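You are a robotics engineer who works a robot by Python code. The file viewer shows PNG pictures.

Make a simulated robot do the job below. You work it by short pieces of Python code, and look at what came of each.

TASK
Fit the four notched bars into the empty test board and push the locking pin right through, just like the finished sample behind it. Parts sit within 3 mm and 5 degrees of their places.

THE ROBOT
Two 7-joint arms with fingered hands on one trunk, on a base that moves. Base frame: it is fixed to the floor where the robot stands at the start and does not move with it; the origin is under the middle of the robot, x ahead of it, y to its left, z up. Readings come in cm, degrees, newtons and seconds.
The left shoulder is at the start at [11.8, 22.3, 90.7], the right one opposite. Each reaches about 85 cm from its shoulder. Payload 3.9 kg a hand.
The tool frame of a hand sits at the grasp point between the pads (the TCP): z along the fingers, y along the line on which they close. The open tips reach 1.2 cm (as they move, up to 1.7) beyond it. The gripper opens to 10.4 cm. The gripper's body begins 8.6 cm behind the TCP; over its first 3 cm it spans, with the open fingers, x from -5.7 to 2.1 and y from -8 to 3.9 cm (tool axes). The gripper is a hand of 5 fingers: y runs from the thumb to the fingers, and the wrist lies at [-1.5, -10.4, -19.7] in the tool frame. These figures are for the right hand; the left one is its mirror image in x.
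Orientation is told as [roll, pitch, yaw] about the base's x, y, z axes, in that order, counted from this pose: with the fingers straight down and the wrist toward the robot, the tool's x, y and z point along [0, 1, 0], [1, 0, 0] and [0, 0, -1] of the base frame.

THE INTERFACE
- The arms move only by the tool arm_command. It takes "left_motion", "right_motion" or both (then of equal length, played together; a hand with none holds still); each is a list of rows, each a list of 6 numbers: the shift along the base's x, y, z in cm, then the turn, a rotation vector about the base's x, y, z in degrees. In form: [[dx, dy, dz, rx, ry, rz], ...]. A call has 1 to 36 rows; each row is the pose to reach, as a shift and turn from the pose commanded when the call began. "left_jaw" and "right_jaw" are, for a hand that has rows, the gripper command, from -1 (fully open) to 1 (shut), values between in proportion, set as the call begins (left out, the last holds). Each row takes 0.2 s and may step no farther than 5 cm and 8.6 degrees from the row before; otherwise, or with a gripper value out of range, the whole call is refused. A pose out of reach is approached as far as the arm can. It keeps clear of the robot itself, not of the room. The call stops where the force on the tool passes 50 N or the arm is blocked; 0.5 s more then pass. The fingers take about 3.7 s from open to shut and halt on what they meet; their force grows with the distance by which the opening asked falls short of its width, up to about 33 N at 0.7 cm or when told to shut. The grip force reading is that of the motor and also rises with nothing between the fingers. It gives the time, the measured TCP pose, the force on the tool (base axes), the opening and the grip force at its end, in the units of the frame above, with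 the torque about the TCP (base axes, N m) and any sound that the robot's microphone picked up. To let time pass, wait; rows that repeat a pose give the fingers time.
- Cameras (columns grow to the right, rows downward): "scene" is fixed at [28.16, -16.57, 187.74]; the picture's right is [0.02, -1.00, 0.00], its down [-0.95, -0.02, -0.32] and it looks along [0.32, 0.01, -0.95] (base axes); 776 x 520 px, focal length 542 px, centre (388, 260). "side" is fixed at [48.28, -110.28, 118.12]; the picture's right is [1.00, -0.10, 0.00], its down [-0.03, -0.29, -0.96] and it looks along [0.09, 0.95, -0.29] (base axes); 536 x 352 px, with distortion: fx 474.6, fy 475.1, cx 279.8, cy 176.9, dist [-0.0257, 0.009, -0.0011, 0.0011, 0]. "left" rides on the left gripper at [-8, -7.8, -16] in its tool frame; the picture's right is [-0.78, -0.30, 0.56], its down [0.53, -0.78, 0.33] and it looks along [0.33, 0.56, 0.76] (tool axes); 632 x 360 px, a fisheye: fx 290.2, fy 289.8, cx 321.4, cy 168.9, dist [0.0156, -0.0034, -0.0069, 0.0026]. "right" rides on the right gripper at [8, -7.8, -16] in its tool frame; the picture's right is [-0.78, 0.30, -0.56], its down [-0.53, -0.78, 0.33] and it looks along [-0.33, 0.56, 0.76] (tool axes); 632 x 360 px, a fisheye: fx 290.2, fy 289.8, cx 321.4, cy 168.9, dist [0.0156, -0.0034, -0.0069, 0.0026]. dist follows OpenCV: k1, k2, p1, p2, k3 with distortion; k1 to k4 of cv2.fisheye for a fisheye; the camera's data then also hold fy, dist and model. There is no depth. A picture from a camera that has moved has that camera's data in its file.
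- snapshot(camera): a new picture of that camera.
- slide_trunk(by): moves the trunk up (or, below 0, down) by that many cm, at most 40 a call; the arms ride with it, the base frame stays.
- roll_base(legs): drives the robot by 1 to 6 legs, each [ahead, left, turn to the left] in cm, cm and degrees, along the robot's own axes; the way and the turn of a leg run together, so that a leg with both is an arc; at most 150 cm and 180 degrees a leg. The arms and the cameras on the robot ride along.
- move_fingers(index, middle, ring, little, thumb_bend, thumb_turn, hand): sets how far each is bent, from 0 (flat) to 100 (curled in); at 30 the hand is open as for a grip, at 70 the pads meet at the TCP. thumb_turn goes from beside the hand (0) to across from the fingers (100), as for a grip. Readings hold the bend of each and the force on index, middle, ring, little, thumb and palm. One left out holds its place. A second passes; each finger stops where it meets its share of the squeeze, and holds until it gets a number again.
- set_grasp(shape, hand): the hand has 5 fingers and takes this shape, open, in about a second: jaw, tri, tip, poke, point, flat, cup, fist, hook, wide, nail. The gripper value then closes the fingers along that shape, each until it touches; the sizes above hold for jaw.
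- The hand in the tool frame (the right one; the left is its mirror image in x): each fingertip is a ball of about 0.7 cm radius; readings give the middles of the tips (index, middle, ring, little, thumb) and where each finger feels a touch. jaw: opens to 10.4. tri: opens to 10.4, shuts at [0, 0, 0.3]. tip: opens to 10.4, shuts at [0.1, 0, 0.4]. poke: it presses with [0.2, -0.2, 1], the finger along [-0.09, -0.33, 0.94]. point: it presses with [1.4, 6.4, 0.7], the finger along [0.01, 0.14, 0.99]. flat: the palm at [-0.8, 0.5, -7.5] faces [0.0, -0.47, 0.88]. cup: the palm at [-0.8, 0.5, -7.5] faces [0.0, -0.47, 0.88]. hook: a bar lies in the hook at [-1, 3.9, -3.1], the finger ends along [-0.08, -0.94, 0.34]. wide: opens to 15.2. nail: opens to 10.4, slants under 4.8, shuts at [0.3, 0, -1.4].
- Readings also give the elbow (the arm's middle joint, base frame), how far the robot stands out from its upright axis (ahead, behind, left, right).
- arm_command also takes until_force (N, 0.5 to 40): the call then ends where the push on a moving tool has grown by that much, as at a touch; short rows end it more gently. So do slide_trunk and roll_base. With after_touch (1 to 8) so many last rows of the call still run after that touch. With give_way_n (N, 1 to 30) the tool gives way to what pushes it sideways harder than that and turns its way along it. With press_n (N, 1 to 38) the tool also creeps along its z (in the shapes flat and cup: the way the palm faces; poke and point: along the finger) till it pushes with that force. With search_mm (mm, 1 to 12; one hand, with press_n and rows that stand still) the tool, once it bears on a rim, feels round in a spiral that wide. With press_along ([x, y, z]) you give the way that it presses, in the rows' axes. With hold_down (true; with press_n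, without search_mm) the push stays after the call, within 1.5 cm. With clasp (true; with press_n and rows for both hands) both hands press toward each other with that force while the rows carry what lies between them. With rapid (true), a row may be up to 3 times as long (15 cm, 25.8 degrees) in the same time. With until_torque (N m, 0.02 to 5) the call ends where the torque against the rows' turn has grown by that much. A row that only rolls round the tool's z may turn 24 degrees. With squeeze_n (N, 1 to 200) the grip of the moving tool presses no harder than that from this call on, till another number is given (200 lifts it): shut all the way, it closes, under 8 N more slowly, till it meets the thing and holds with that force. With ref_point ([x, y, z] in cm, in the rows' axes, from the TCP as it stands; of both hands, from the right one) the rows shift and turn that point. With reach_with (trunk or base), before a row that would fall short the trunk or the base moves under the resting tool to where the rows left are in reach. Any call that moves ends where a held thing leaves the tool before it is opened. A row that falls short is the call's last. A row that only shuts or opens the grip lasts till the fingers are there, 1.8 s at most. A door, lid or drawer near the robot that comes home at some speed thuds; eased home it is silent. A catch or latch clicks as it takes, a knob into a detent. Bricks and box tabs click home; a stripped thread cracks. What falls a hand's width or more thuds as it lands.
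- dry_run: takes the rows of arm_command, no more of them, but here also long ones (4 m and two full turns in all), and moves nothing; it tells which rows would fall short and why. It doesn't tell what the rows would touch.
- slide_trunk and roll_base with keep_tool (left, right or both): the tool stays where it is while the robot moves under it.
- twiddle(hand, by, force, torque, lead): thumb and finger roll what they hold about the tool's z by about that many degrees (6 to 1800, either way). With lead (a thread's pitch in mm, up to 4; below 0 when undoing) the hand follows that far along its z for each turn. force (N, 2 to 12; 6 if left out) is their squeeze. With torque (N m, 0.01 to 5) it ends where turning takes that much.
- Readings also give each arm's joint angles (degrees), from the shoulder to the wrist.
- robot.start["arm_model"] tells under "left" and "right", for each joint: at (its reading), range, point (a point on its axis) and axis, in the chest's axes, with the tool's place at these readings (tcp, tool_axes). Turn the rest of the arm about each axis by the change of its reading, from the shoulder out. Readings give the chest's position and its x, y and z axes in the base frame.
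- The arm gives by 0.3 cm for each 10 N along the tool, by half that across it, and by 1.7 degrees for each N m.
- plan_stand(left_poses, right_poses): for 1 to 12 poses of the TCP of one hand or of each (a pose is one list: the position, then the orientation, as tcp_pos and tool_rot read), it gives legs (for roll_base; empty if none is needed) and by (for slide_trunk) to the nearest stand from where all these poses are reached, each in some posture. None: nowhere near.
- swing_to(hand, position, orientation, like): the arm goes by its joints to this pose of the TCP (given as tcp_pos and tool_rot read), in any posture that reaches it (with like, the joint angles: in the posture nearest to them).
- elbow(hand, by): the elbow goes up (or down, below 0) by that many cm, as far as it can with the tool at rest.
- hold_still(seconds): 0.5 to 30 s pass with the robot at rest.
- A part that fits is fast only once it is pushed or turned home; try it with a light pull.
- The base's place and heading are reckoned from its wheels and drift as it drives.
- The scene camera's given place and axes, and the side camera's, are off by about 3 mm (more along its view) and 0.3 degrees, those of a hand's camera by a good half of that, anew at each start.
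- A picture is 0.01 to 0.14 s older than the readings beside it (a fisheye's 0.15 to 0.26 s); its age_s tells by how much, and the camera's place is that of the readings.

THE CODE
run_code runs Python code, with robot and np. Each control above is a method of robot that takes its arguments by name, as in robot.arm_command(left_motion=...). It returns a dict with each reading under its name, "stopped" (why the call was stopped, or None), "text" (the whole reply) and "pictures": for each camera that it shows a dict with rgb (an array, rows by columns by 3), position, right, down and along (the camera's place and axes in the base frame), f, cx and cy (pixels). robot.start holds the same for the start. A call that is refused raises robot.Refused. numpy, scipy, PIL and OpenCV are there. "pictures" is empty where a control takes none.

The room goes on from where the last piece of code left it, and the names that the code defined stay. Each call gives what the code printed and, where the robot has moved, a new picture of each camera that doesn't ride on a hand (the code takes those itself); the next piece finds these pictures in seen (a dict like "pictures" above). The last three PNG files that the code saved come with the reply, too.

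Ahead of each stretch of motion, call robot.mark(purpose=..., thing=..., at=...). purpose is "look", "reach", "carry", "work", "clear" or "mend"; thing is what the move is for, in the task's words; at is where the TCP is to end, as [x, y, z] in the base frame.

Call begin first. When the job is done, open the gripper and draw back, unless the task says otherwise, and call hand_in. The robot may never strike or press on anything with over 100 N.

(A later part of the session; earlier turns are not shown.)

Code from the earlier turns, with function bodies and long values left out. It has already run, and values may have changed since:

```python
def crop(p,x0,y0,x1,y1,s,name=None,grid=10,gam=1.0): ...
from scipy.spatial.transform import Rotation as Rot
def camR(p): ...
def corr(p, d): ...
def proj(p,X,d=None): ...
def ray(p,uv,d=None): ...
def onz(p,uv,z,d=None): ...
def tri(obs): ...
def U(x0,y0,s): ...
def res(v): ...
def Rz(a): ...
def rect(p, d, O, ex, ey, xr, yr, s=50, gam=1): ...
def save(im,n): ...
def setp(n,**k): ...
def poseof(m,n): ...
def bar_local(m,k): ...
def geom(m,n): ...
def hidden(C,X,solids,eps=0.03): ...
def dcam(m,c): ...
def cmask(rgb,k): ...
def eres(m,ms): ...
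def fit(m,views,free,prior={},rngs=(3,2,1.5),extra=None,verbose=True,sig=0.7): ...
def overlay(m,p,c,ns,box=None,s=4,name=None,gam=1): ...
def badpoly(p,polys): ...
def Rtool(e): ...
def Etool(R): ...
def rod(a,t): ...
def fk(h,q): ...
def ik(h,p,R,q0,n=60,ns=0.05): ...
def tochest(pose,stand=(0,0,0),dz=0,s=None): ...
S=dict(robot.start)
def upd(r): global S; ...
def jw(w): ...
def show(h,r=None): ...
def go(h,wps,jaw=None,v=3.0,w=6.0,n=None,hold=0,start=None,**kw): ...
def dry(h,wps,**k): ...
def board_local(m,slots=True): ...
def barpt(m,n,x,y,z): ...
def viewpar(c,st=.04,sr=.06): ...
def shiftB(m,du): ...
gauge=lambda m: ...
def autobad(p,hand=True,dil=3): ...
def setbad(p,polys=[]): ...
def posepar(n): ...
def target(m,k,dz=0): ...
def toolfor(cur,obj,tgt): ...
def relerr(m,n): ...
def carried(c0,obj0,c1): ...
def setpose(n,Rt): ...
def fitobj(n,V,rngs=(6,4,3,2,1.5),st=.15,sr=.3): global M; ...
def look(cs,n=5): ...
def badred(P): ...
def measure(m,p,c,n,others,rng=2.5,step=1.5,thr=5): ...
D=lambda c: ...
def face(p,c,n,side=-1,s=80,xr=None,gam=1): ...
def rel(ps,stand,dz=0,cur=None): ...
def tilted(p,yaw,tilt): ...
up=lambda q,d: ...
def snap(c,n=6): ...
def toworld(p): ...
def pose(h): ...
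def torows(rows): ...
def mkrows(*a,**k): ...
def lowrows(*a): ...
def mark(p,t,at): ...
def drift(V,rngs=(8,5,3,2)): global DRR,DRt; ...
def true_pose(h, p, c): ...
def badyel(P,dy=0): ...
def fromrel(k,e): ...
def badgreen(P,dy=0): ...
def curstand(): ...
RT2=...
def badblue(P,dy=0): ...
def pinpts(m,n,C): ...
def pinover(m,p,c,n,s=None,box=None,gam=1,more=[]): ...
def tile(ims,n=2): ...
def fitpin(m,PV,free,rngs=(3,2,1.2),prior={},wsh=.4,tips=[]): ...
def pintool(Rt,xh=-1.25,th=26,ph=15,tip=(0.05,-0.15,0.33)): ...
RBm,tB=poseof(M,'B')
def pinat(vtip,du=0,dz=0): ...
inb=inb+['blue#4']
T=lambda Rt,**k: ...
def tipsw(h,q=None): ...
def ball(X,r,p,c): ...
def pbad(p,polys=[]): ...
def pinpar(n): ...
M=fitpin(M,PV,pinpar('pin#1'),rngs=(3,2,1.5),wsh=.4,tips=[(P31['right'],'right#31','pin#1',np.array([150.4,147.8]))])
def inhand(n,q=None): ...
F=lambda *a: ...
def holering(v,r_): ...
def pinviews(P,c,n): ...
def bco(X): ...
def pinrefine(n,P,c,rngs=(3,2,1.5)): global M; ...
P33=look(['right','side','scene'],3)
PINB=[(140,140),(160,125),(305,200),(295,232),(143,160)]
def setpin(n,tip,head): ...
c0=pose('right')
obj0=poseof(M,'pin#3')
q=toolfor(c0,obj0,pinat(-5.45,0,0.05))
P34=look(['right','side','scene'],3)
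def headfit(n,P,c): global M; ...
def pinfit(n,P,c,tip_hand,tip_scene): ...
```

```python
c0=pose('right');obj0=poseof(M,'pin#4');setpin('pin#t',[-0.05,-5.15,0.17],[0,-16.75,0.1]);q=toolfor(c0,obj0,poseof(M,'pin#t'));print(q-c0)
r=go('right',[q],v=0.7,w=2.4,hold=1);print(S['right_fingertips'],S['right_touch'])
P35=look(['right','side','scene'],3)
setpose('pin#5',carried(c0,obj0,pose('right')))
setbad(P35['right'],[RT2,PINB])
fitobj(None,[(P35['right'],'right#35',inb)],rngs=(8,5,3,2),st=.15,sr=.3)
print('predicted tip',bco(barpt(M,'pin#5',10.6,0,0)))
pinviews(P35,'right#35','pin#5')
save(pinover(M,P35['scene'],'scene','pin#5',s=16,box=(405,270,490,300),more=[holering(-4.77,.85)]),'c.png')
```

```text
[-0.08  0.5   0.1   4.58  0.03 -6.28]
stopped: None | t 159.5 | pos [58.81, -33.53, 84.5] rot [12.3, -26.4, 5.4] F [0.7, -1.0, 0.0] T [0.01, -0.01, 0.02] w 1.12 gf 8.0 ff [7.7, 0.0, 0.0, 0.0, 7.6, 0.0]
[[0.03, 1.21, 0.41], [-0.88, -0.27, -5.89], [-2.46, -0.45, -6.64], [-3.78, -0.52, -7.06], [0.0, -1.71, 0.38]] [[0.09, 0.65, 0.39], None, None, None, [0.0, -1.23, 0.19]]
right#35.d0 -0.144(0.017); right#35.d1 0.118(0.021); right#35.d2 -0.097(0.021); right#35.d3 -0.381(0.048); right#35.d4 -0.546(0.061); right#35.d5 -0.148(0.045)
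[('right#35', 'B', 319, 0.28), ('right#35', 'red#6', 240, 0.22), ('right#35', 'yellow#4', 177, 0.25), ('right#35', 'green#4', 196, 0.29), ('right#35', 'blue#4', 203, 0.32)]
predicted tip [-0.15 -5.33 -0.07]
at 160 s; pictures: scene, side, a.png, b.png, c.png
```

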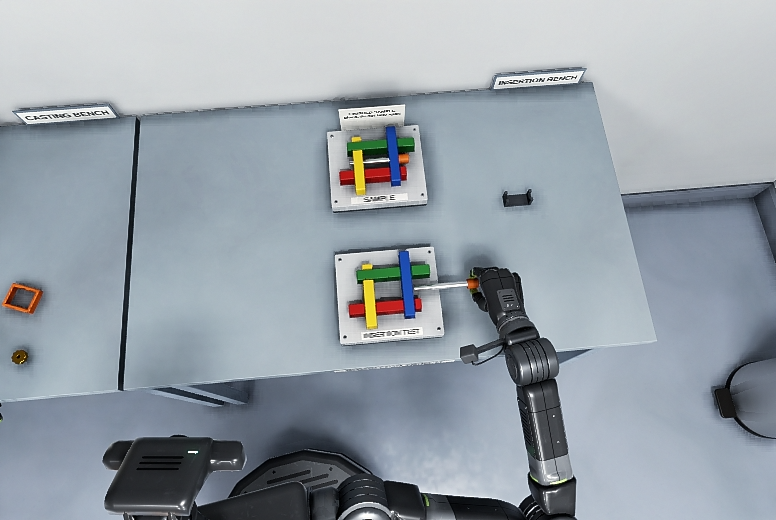

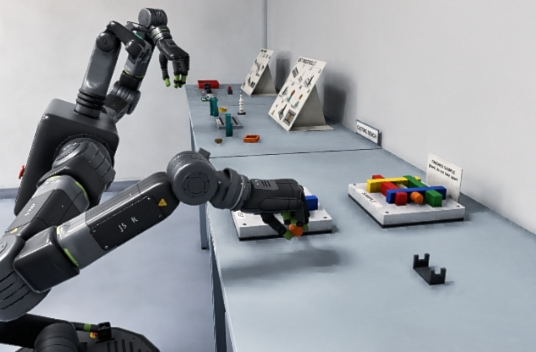

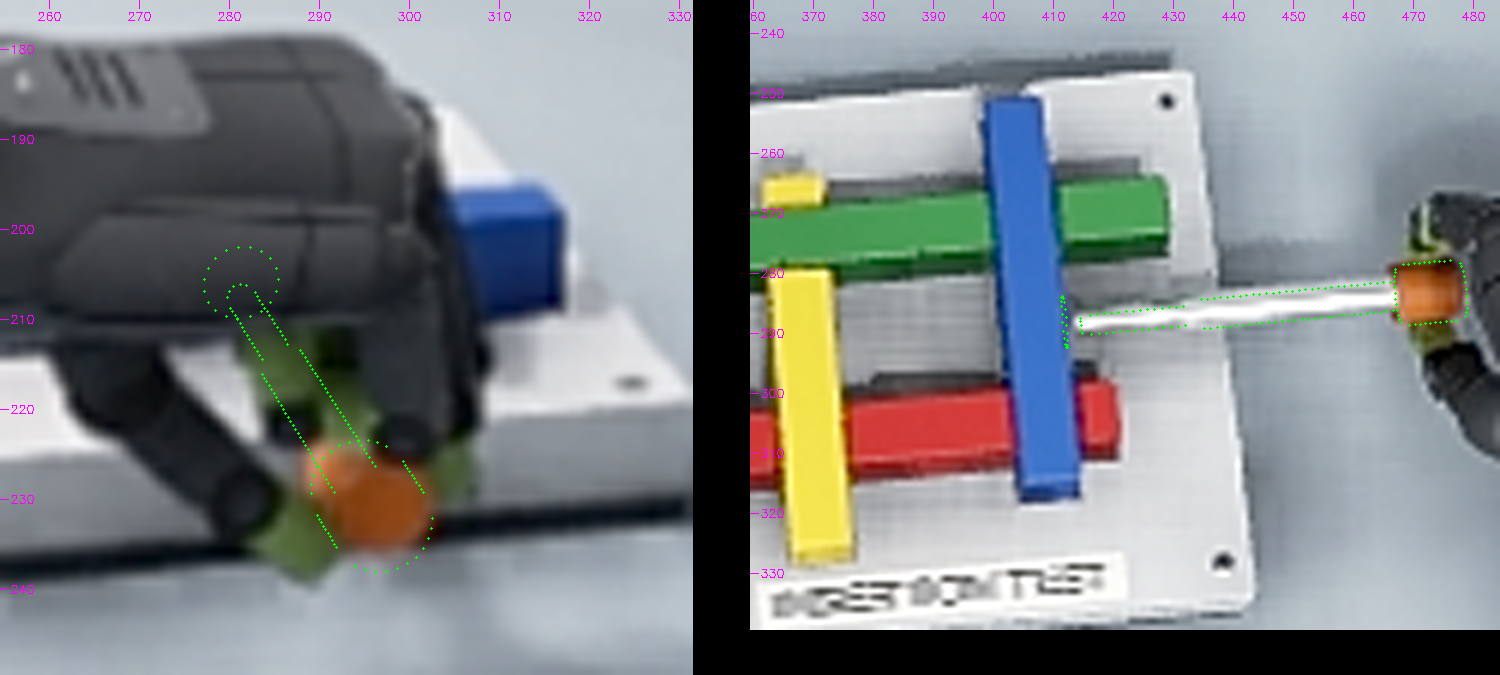

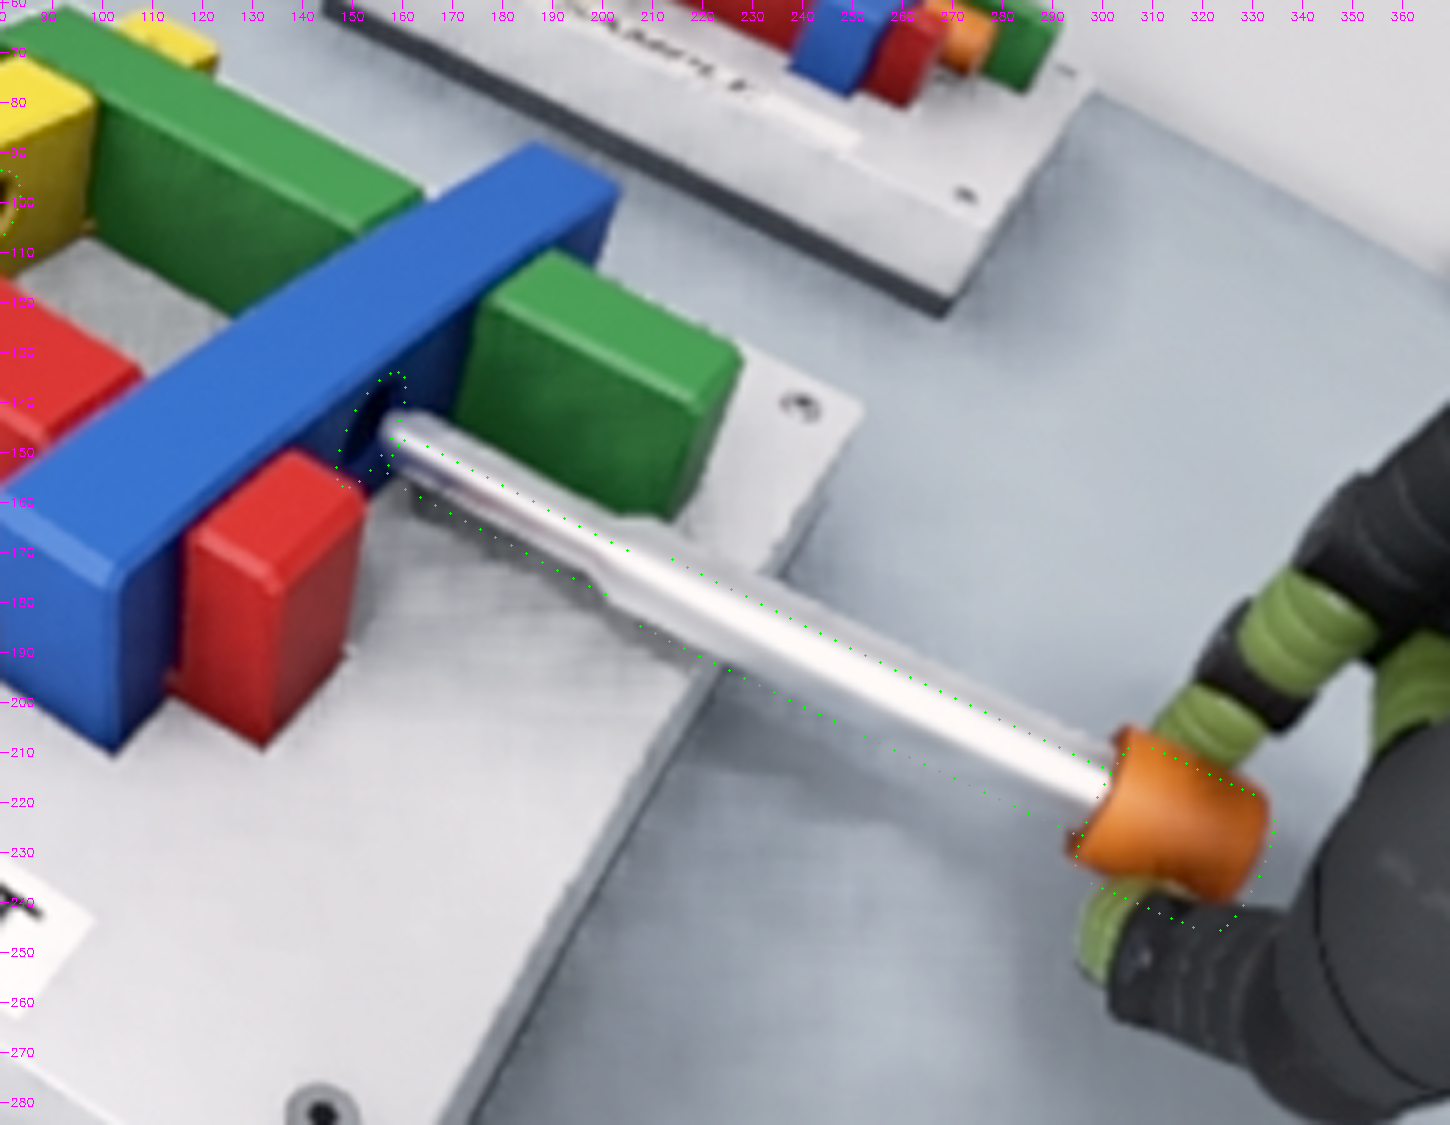

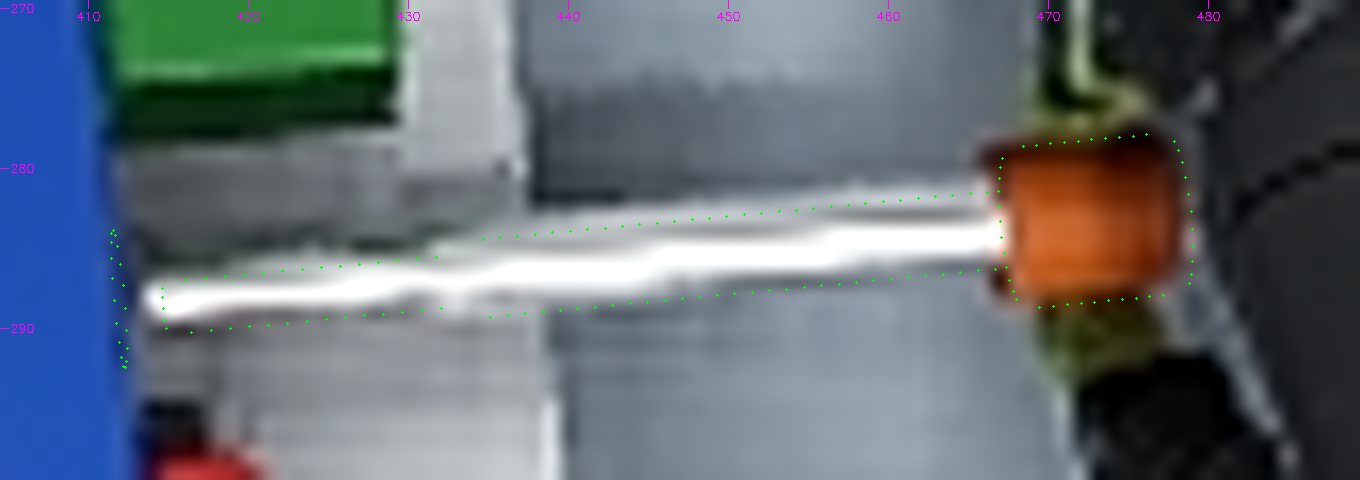

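```python
pinfit('pin#5',P35,'right#35',[156.2,144.6],[413.5,287.8])
tip=bco(barpt(M,'pin#5',10.6,0,0))
if abs(tip[0])<.3 and abs(tip[2])<.45:
    c0=pose('right');obj0=poseof(M,'pin#5')
    def pinrows(lst):
        rows=[]
        for a in lst:
            q=toolfor(c0,obj0,pinat(*a));rows.append(np.r_[q[:3]-c0[:3],Rot.from_matrix(Rtool(q[3:])@Rtool(c0[3:]).T).as_rotvec(degrees=True)])
        return torows(rows)
    mark('work','locking pin',toolfor(c0,obj0,pinat(3.4)))
    rows=pinrows([(v,0,0.04) for v in [-5.0,-4.75,-4.45,-4.1,-3.7,-3.3,-2.9,-2.5,-2.1,-1.7,-1.35,-1.05,-.75,-.45,-.1,.3,.7,1.1,1.4,1.6,1.7,1.7]])
    r=upd(robot.arm_command(right_motion=rows,until_force=4));show('right');print(S['right_fingertips'],S['right_touch'])
    P36=look(['right','side','scene'],3)
    setpose('pin#6',carried(c0,obj0,pose('right')))
    setbad(P36['right'],[RT2,PINB])
    fitobj(None,[(P36['right'],'right#36',inb)],rngs=(8,5,3,2),st=.15,sr=.3)
    print('predicted tip',bco(barpt(M,'pin#6',10.6,0,0)))
    pinviews(P36,'right#36','pin#6')
    save(pinover(M,P36['scene'],'scene','pin#6',s=15,box=(365,270,460,302),more=[holering(2.8,.65)]),'c.png')
```

```text
pin#5.x 58.597(0.039); pin#5.y -32.387(0.020); pin#5.z 84.578(0.035)
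tip by two rays [-0.05 -5.02  0.25] [array([ 0.8, -0.1]), array([-0.2,  0.2])] | tip [-0.05 -5.18  0.25] head [ -0.01 -16.78   0.01] in hand (array([ 1.1 , -0.05,  0.14]), [0.982, -0.008, 0.187])
stopped: stopped in row 21 (right hand): the force on the tool changed by as much as was asked; the commanded pose now lies on the row's line, as far along as the tool got | t 164.2 | pos [58.33, -27.25, 84.76] rot [11.0, -26.8, 5.5] F [0.1, -2.0, 1.1] T [-0.07, 0.0, 0.05] w 1.16 gf 7.6 ff [7.8, 0.0, 0.0, 0.0, 10.0, 0.0]
[[0.03, 1.21, 0.41], [-0.88, -0.27, -5.89], [-2.46, -0.45, -6.64], [-3.78, -0.52, -7.06], [-0.17, -1.69, 0.26]] [[0.09, 0.72, 0.37], None, None, None, [0.02, -1.41, 0.49]]
right#36.d0 -0.073(0.016); right#36.d1 -0.092(0.017); right#36.d2 0.108(0.012); right#36.d3 -0.224(0.045); right#36.d4 -0.541(0.056); right#36.d5 -0.039(0.038)
[('right#36', 'B', 328, 0.22), ('right#36', 'red#6', 277, 0.19), ('right#36', 'yellow#4', 257, 0.28), ('right#36', 'green#4', 216, 0.45), ('right#36', 'blue#4', 140, 0.45)]
predicted tip [0.26 1.12 0.27]
at 164 s; pictures: scene, side, a.png, b.png, c.png
```

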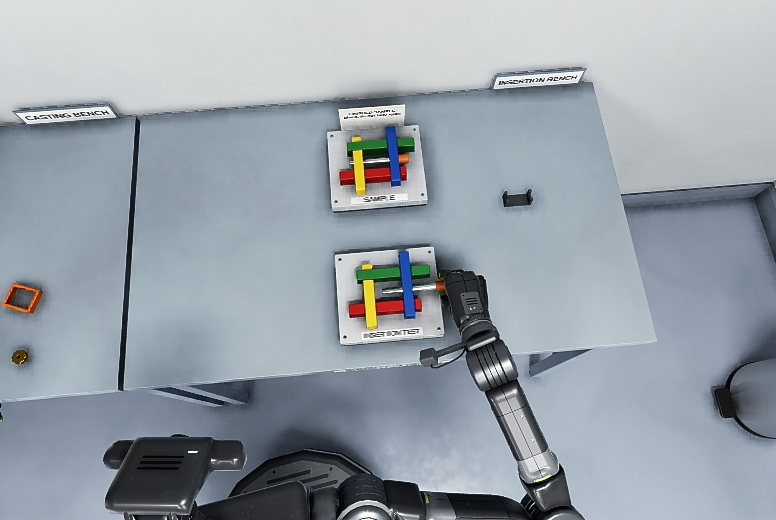

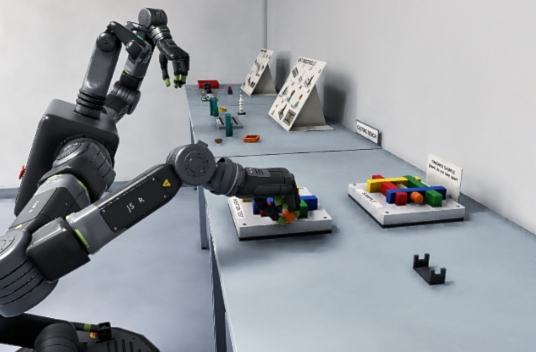

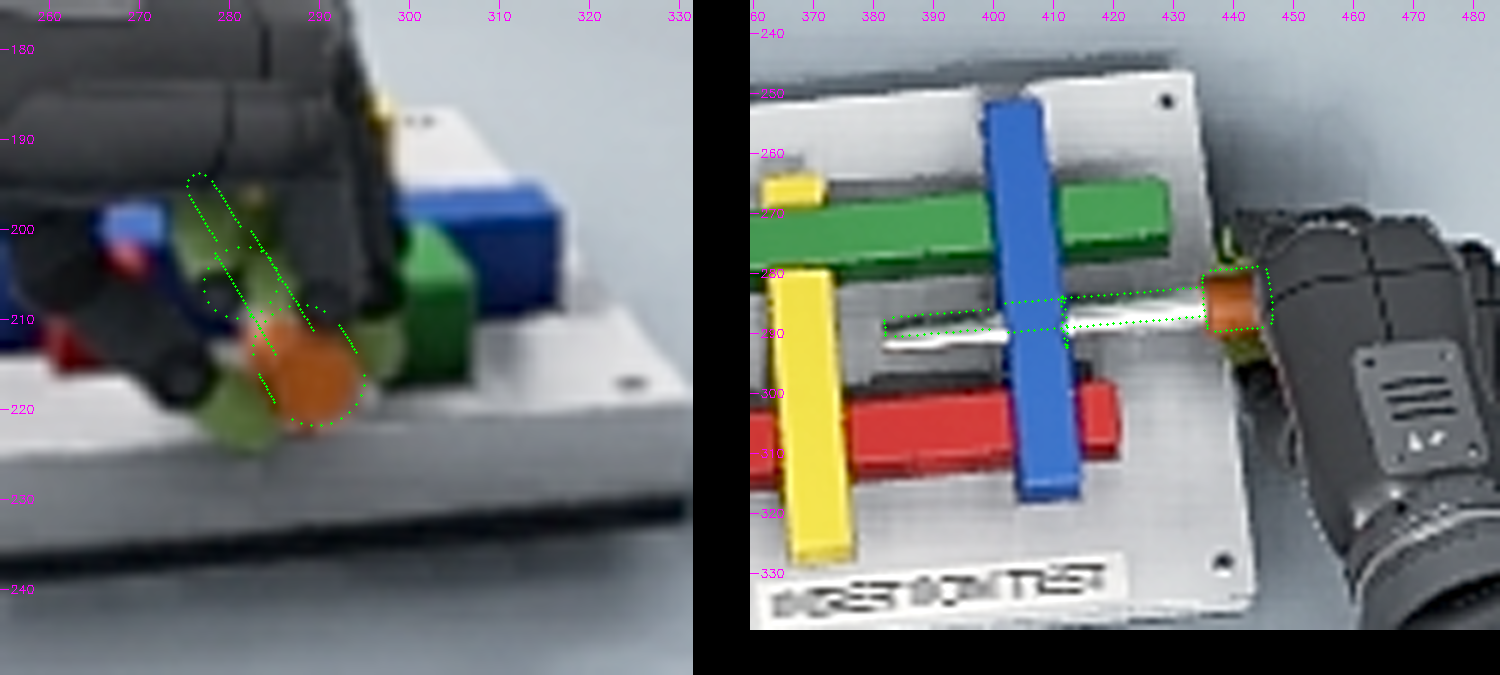

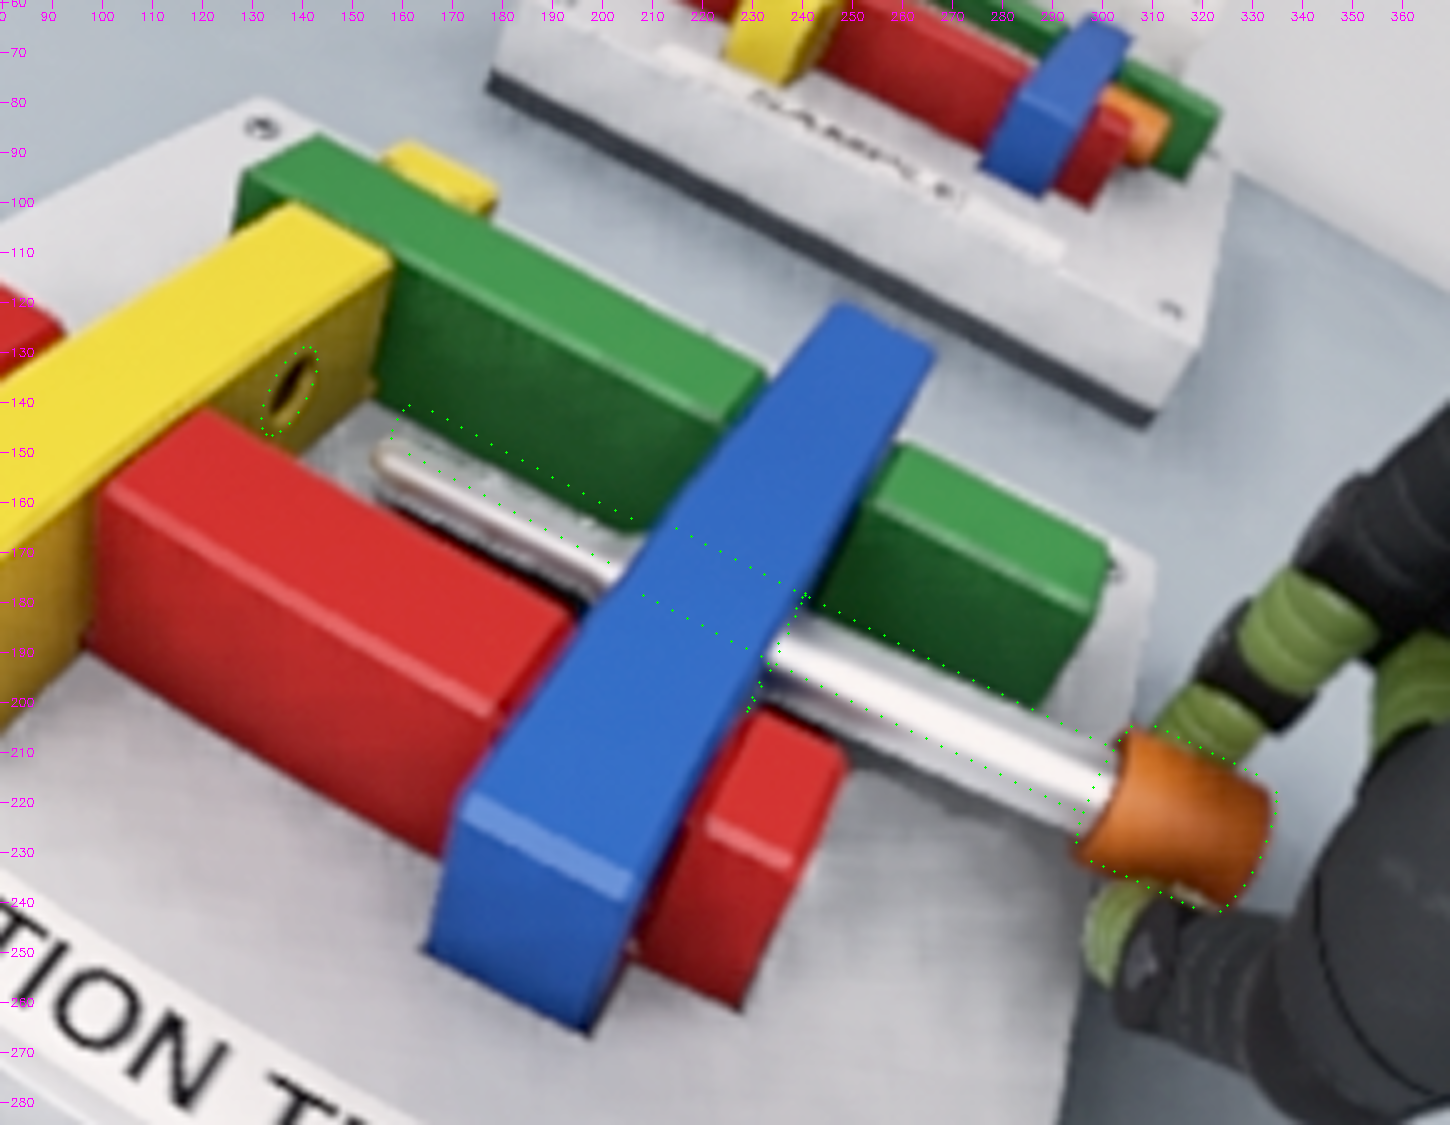

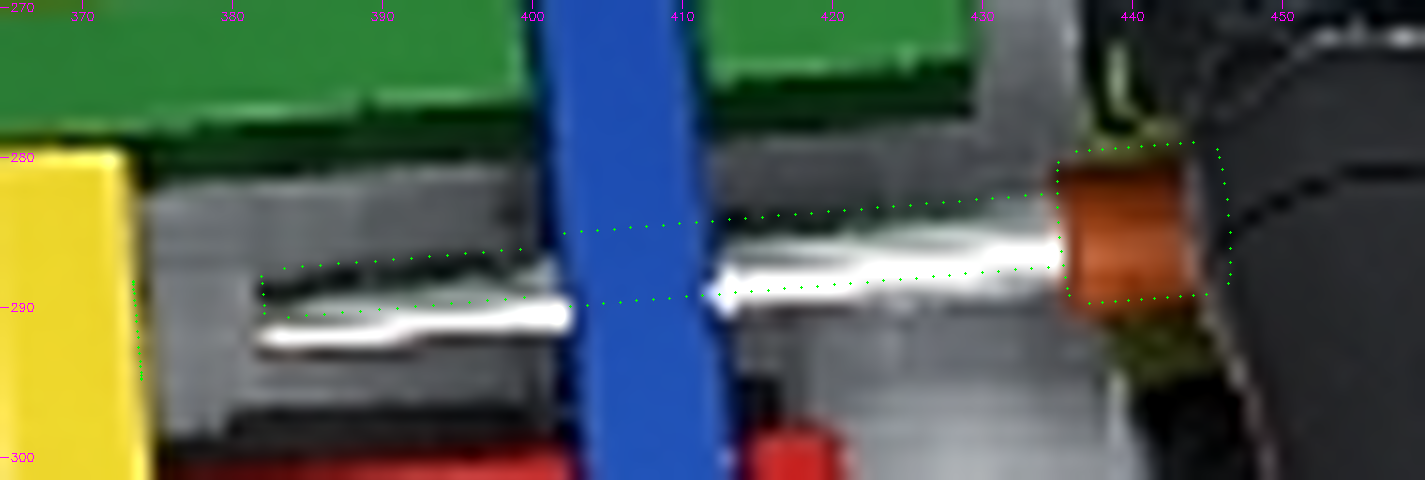

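```python
pinfit('pin#6',P36,'right#36',[154.0,149.3],[381.5,291.5])
c0=pose('right');obj0=poseof(M,'pin#6')
print('thumb, index in board axes',[bco(x) for x in tipsw('right')[[4,0]]])
def pinat(vtip,du=0,dz=0,roll=0): return RBm@Rz(90)@Rot.from_euler('x',roll,degrees=True).as_matrix(),tB+RBm@np.array([du,vtip-M['pin.l2'],1.42+dz])
v0=bco(barpt(M,'pin#6',10.6,0,0))[1]
lst=[(v0-.05,0,.05,2),(v0-.05,0,.08,5.5),(v0,0,.08,9.5),(v0+.1,0,.08,13.5),(v0+.25,0,.06,16.5),(v0+.45,0,.05,18),(1.85,0,.05,18),(2.05,0,.05,18),(2.2,0,.05,18)]
q=toolfor(c0,obj0,pinat(*lst[-1]));print(q,[bco(x) for x in tipsw('right',q)[[4,0]]])
rows=pinrows(lst);print(robot.dry_run(right_motion=rows)['text'])
save(pinover(M,P36['side'],'side','pin#6',s=16,box=(255,190,320,235),gam=.6,more=[ball(x,.7,P36['side'],'side') for x in tipsw('right')[[4,0]]]),'a.png')
```

```text
pin#6.x 57.951(0.037); pin#6.y -26.126(0.019); pin#6.z 84.719(0.031)
tip by two rays [-0.13  1.28 -0.04] [array([0.3, 0. ]), array([-0.1,  0.1])] | tip [-0.13  1.11 -0.03] head [  0.07 -10.49   0.21] in hand (array([ 1.09, -0.22,  0.14]), [0.98, -0.038, 0.195])
thumb, index in board axes [array([ -1.12, -10.69,  -0.79]), array([  1.52, -10.5 ,   0.42])]
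[ 58.09 -26.13  84.54  11.58  -8.77   4.25] [array([-1.45, -9.56, -0.54]), array([ 1.44, -9.44, -0.2 ])]
every row is in reach
right fingertips at the last pose, as now bent (base frame): [[59.2, -25.8, 84.3], [57.0, -28.2, 90.0], [57.0, -29.9, 90.3], [56.8, -31.2, 90.5], [56.4, -26.2, 83.9]]
at 164 s; pictures: scene, side, a.png
```

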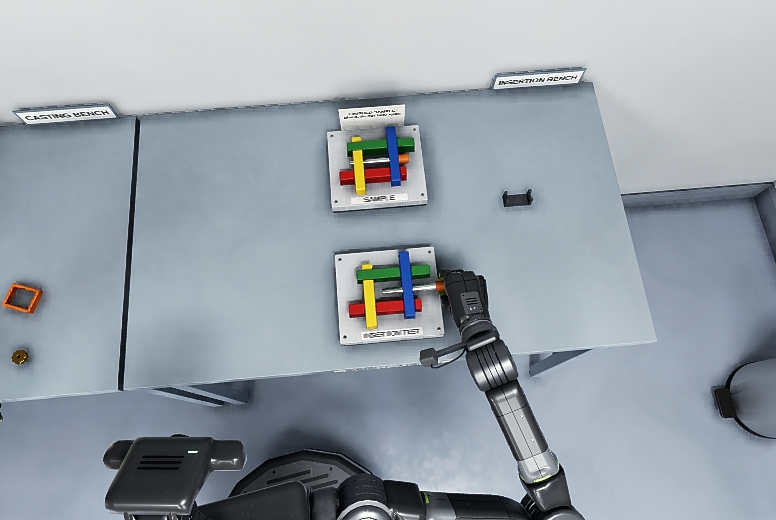

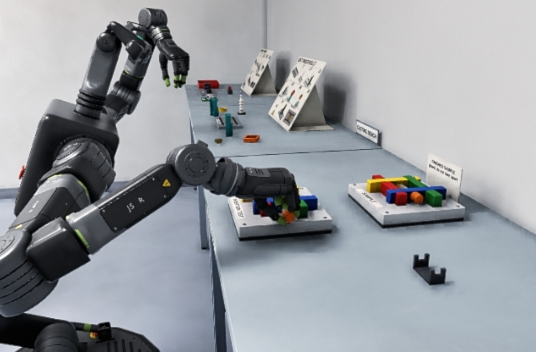

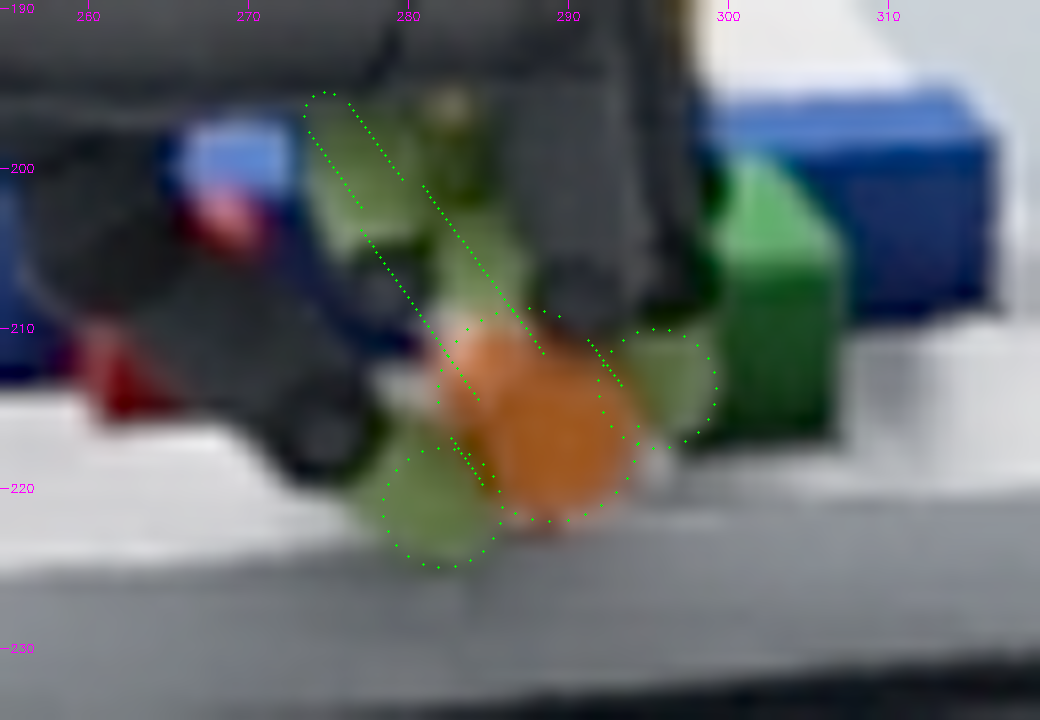

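```python
import inspect
print(lst)
print(np.round(rows,2))
show('right')
```

```text
[(np.float64(1.0607074319344596), 0, 0.05, 2), (np.float64(1.0607074319344596), 0, 0.08, 5.5), (np.float64(1.1107074319344596), 0, 0.08, 9.5), (np.float64(1.2107074319344597), 0, 0.08, 13.5), (np.float64(1.3607074319344596), 0, 0.06, 16.5), (np.float64(1.5607074319344596), 0, 0.05, 18), (1.85, 0, 0.05, 18), (2.05, 0, 0.05, 18), (2.2, 0, 0.05, 18)]
[[-0.07 -0.07 -0.17  0.95  2.13 -1.01]
 [-0.07 -0.07 -0.15  0.53  5.6  -1.05]
 [-0.08 -0.02 -0.16  0.06  9.57 -1.09]
 [-0.09  0.08 -0.18 -0.42 13.55 -1.13]
 [-0.11  0.23 -0.21 -0.78 16.52 -1.16]
 [-0.13  0.43 -0.22 -0.96 18.01 -1.17]
 [-0.16  0.72 -0.22 -0.96 18.01 -1.17]
 [-0.18  0.92 -0.22 -0.96 18.01 -1.17]
 [-0.2   1.07 -0.22 -0.96 18.01 -1.17]]
stopped: stopped in row 21 (right hand): the force on the tool changed by as much as was asked; the commanded pose now lies on the row's line, as far along as the tool got | t 164.2 | pos [58.33, -27.25, 84.76] rot [11.0, -26.8, 5.5] F [0.1, -2.0, 1.1] T [-0.07, 0.0, 0.05] w 1.16 gf 7.6 ff [7.8, 0.0, 0.0, 0.0, 10.0, 0.0]
at 164 s; pictures: none, as the robot has not moved
```

```python
P37=look(['scene','side','right'])
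pinviews(P37,'right#36','pin#6')
save(tile([P37['scene']['rgb'],P37['side']['rgb']]),'c.png')
print([np.round(bco(x),2) for x in tipsw('right')])
```

```text
[array([  1.52, -10.5 ,   0.42]), array([ -2.54, -12.54,   5.12]), array([ -2.92, -14.23,   5.42]), array([ -3.07, -15.6 ,   5.53]), array([ -1.12, -10.69,  -0.79])]
at 164 s; pictures: a.png, b.png, c.png
```

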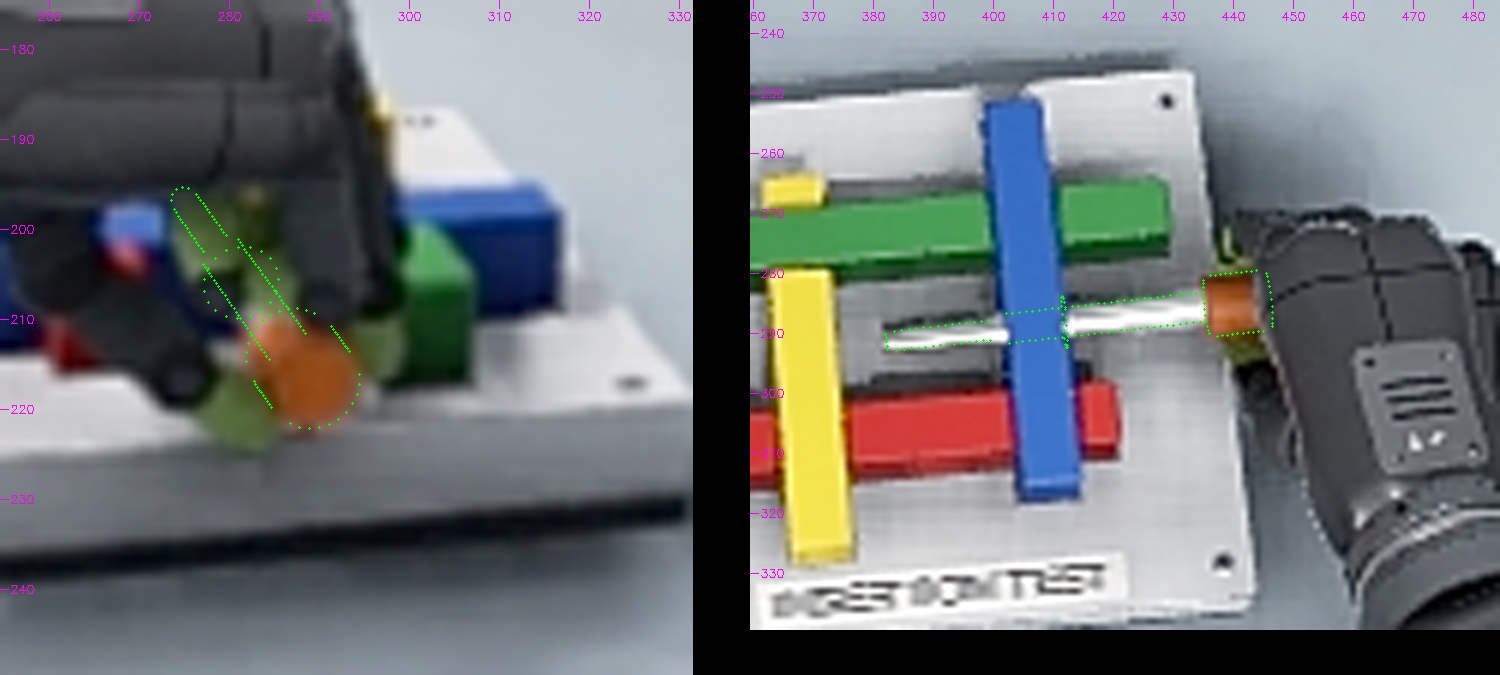

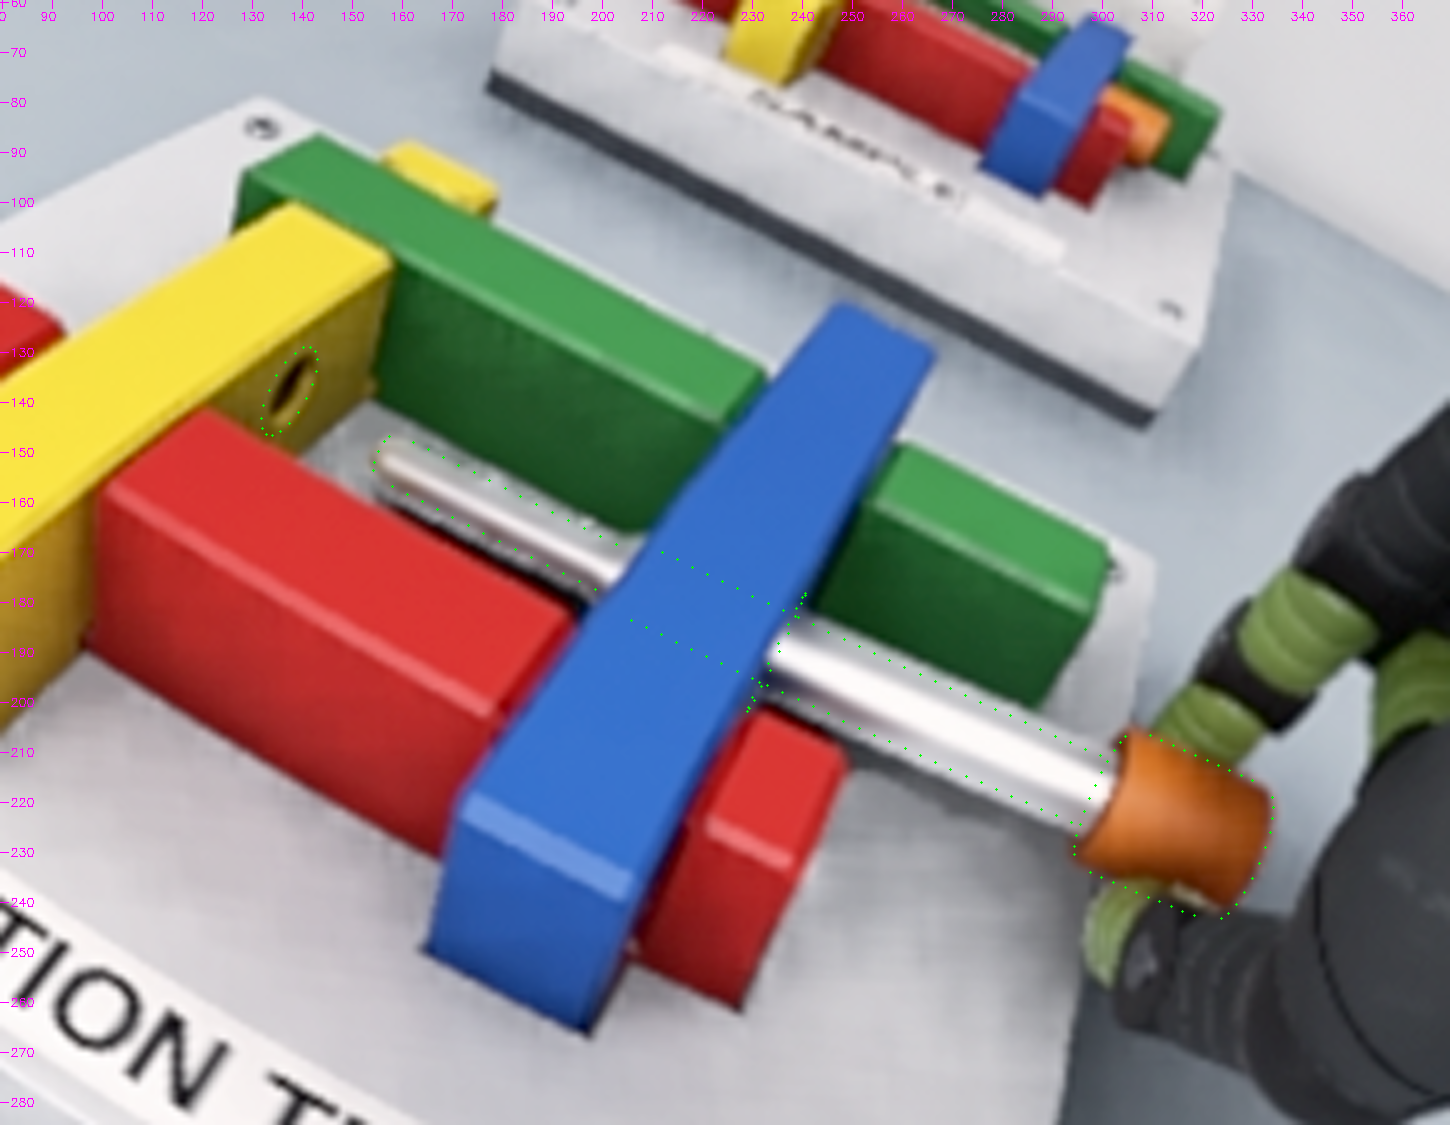

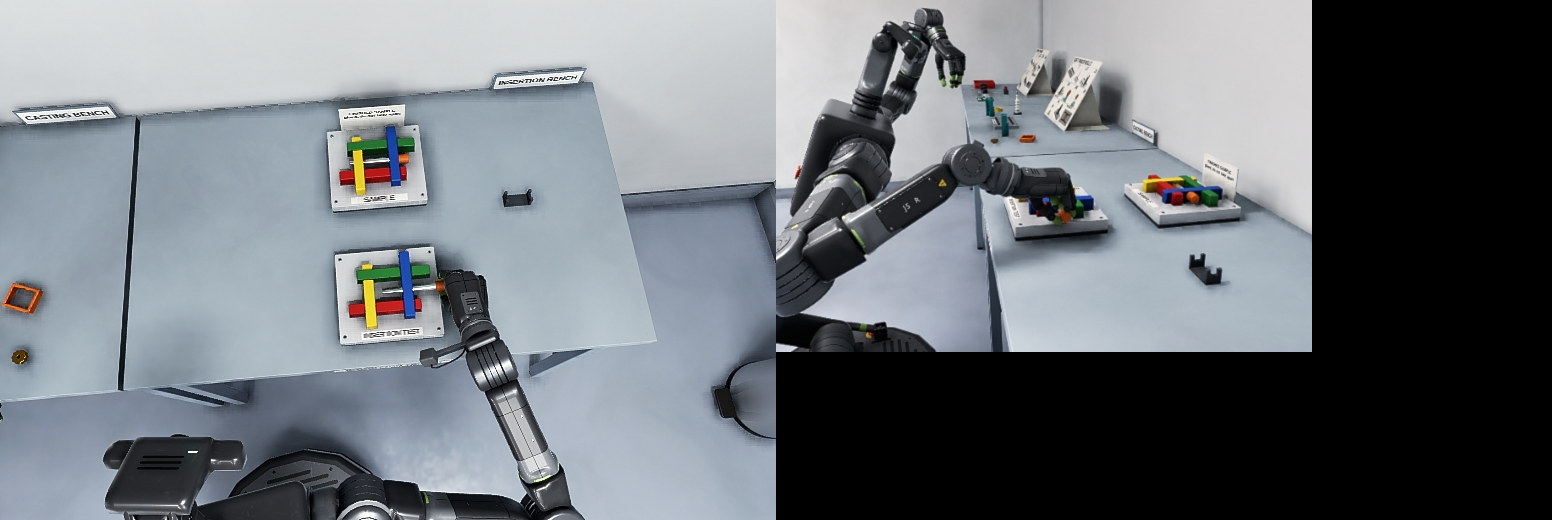

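```python
def pinat2(vtip,du,dz,roll,tilt):
    R,t=pinat(vtip,du,dz,roll);piv=tB+RBm@np.array([0,-3.8,1.42+dz])
    Q=Rot.from_rotvec(RBm[:,0]*np.radians(-tilt)).as_matrix()
    return Q@R,Q@(t-piv)+piv
def pinrows2(lst):
    rows=[];qs=[]
    for a in lst:
        q=toolfor(c0,obj0,pinat2(*a));qs.append(q)
        rows.append(np.r_[q[:3]-c0[:3],Rot.from_matrix(Rtool(q[3:])@Rtool(c0[3:]).T).as_rotvec(degrees=True)])
    return torows(rows),qs
v0=lst[0][0]
lst2=[(v0,0,.06,2,1.1),(v0,0,.07,6,1.1),(v0+.05,0,.07,10.5,1.1),(v0+.15,0,.07,15,1.),(v0+.3,0,.06,18.5,.9),(v0+.5,0,.06,20,.9),(1.8,0,.06,20,.9),(2.0,0,.06,20,.9),(2.1,0,.06,20,.9)]
rows,qs=pinrows2(lst2)
print(np.round(rows,2))
for q in qs: 
    T=tipsw('right',q);print(np.round(bco(T[0]),2),np.round(bco(T[4]),2))
print(robot.dry_run(right_motion=rows)['text'][:300])
ok=bco(tipsw('right',qs[-1])[4])[2]>-0.5 and bco(tipsw('right',qs[-1])[0])[1]<-9.4
print(ok)
if ok:
    mark('work','locking pin',qs[-1])
    r=upd(robot.arm_command(right_motion=rows,until_force=5));show('right')
    print([np.round(bco(x),2) for x in tipsw('right')])
    P38=look(['scene','side','right'])
    save(tile([crop(P38['side'],255,175,332,250,9),crop(P38['scene'],360,235,485,340,6)]),'a.png')
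    save(crop(P38['right'],80,60,370,285,5),'b.png')
```

```text
[[-0.07 -0.06 -0.03 -0.14  2.   -1.03]
 [-0.07 -0.06 -0.03 -0.62  5.97 -1.11]
 [-0.08 -0.02 -0.05 -1.15 10.44 -1.2 ]
 [-0.09  0.08 -0.08 -1.59 14.92 -1.27]
 [-0.11  0.23 -0.11 -1.9  18.4  -1.32]
 [-0.13  0.43 -0.12 -2.08 19.89 -1.35]
 [-0.16  0.67 -0.12 -2.08 19.89 -1.35]
 [-0.18  0.87 -0.12 -2.08 19.89 -1.35]
 [-0.19  0.97 -0.13 -2.08 19.89 -1.35]]
[  1.46 -10.58   0.35] [ -1.23 -10.72  -0.77]
[  1.46 -10.58   0.25] [ -1.29 -10.72  -0.67]
[  1.46 -10.53   0.14] [ -1.36 -10.66  -0.57]
[  1.45 -10.44   0.01] [ -1.41 -10.56  -0.48]
[  1.44 -10.29  -0.1 ] [ -1.45 -10.41  -0.41]
[  1.43 -10.09  -0.14] [ -1.47 -10.21  -0.38]
[ 1.43 -9.85 -0.15] [-1.47 -9.97 -0.38]
[ 1.43 -9.65 -0.15] [-1.47 -9.77 -0.38]
[ 1.43 -9.55 -0.15] [-1.47 -9.67 -0.39]
every row is in reach
right fingertips at the last pose, as now bent (base frame): [[59.2, -25.9, 84.3], [57.2, -28.2, 90.1], [57.2, -29.9, 90.5], [57.0, -31.2, 90.7], [56.3, -26.3, 84.0]]
True
stopped: None | t 166.3 | pos [58.07, -26.18, 84.59] rot [10.8, -6.7, 4.4] F [-0.3, -0.7, -0.7] T [-0.06, 0.01, 0.04] w 1.17 gf 8.0 ff [7.8, 0.1, 0.1, 0.0, 8.0, 0.1]
[array([ 1.24, -9.35, -0.19]), array([ -0.87, -11.43,   5.61]), array([ -1.15, -13.12,   6.02]), array([ -1.29, -14.49,   6.18]), array([-1.66, -9.24, -0.42])]
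at 166 s; pictures: scene, side, a.png, b.png
```

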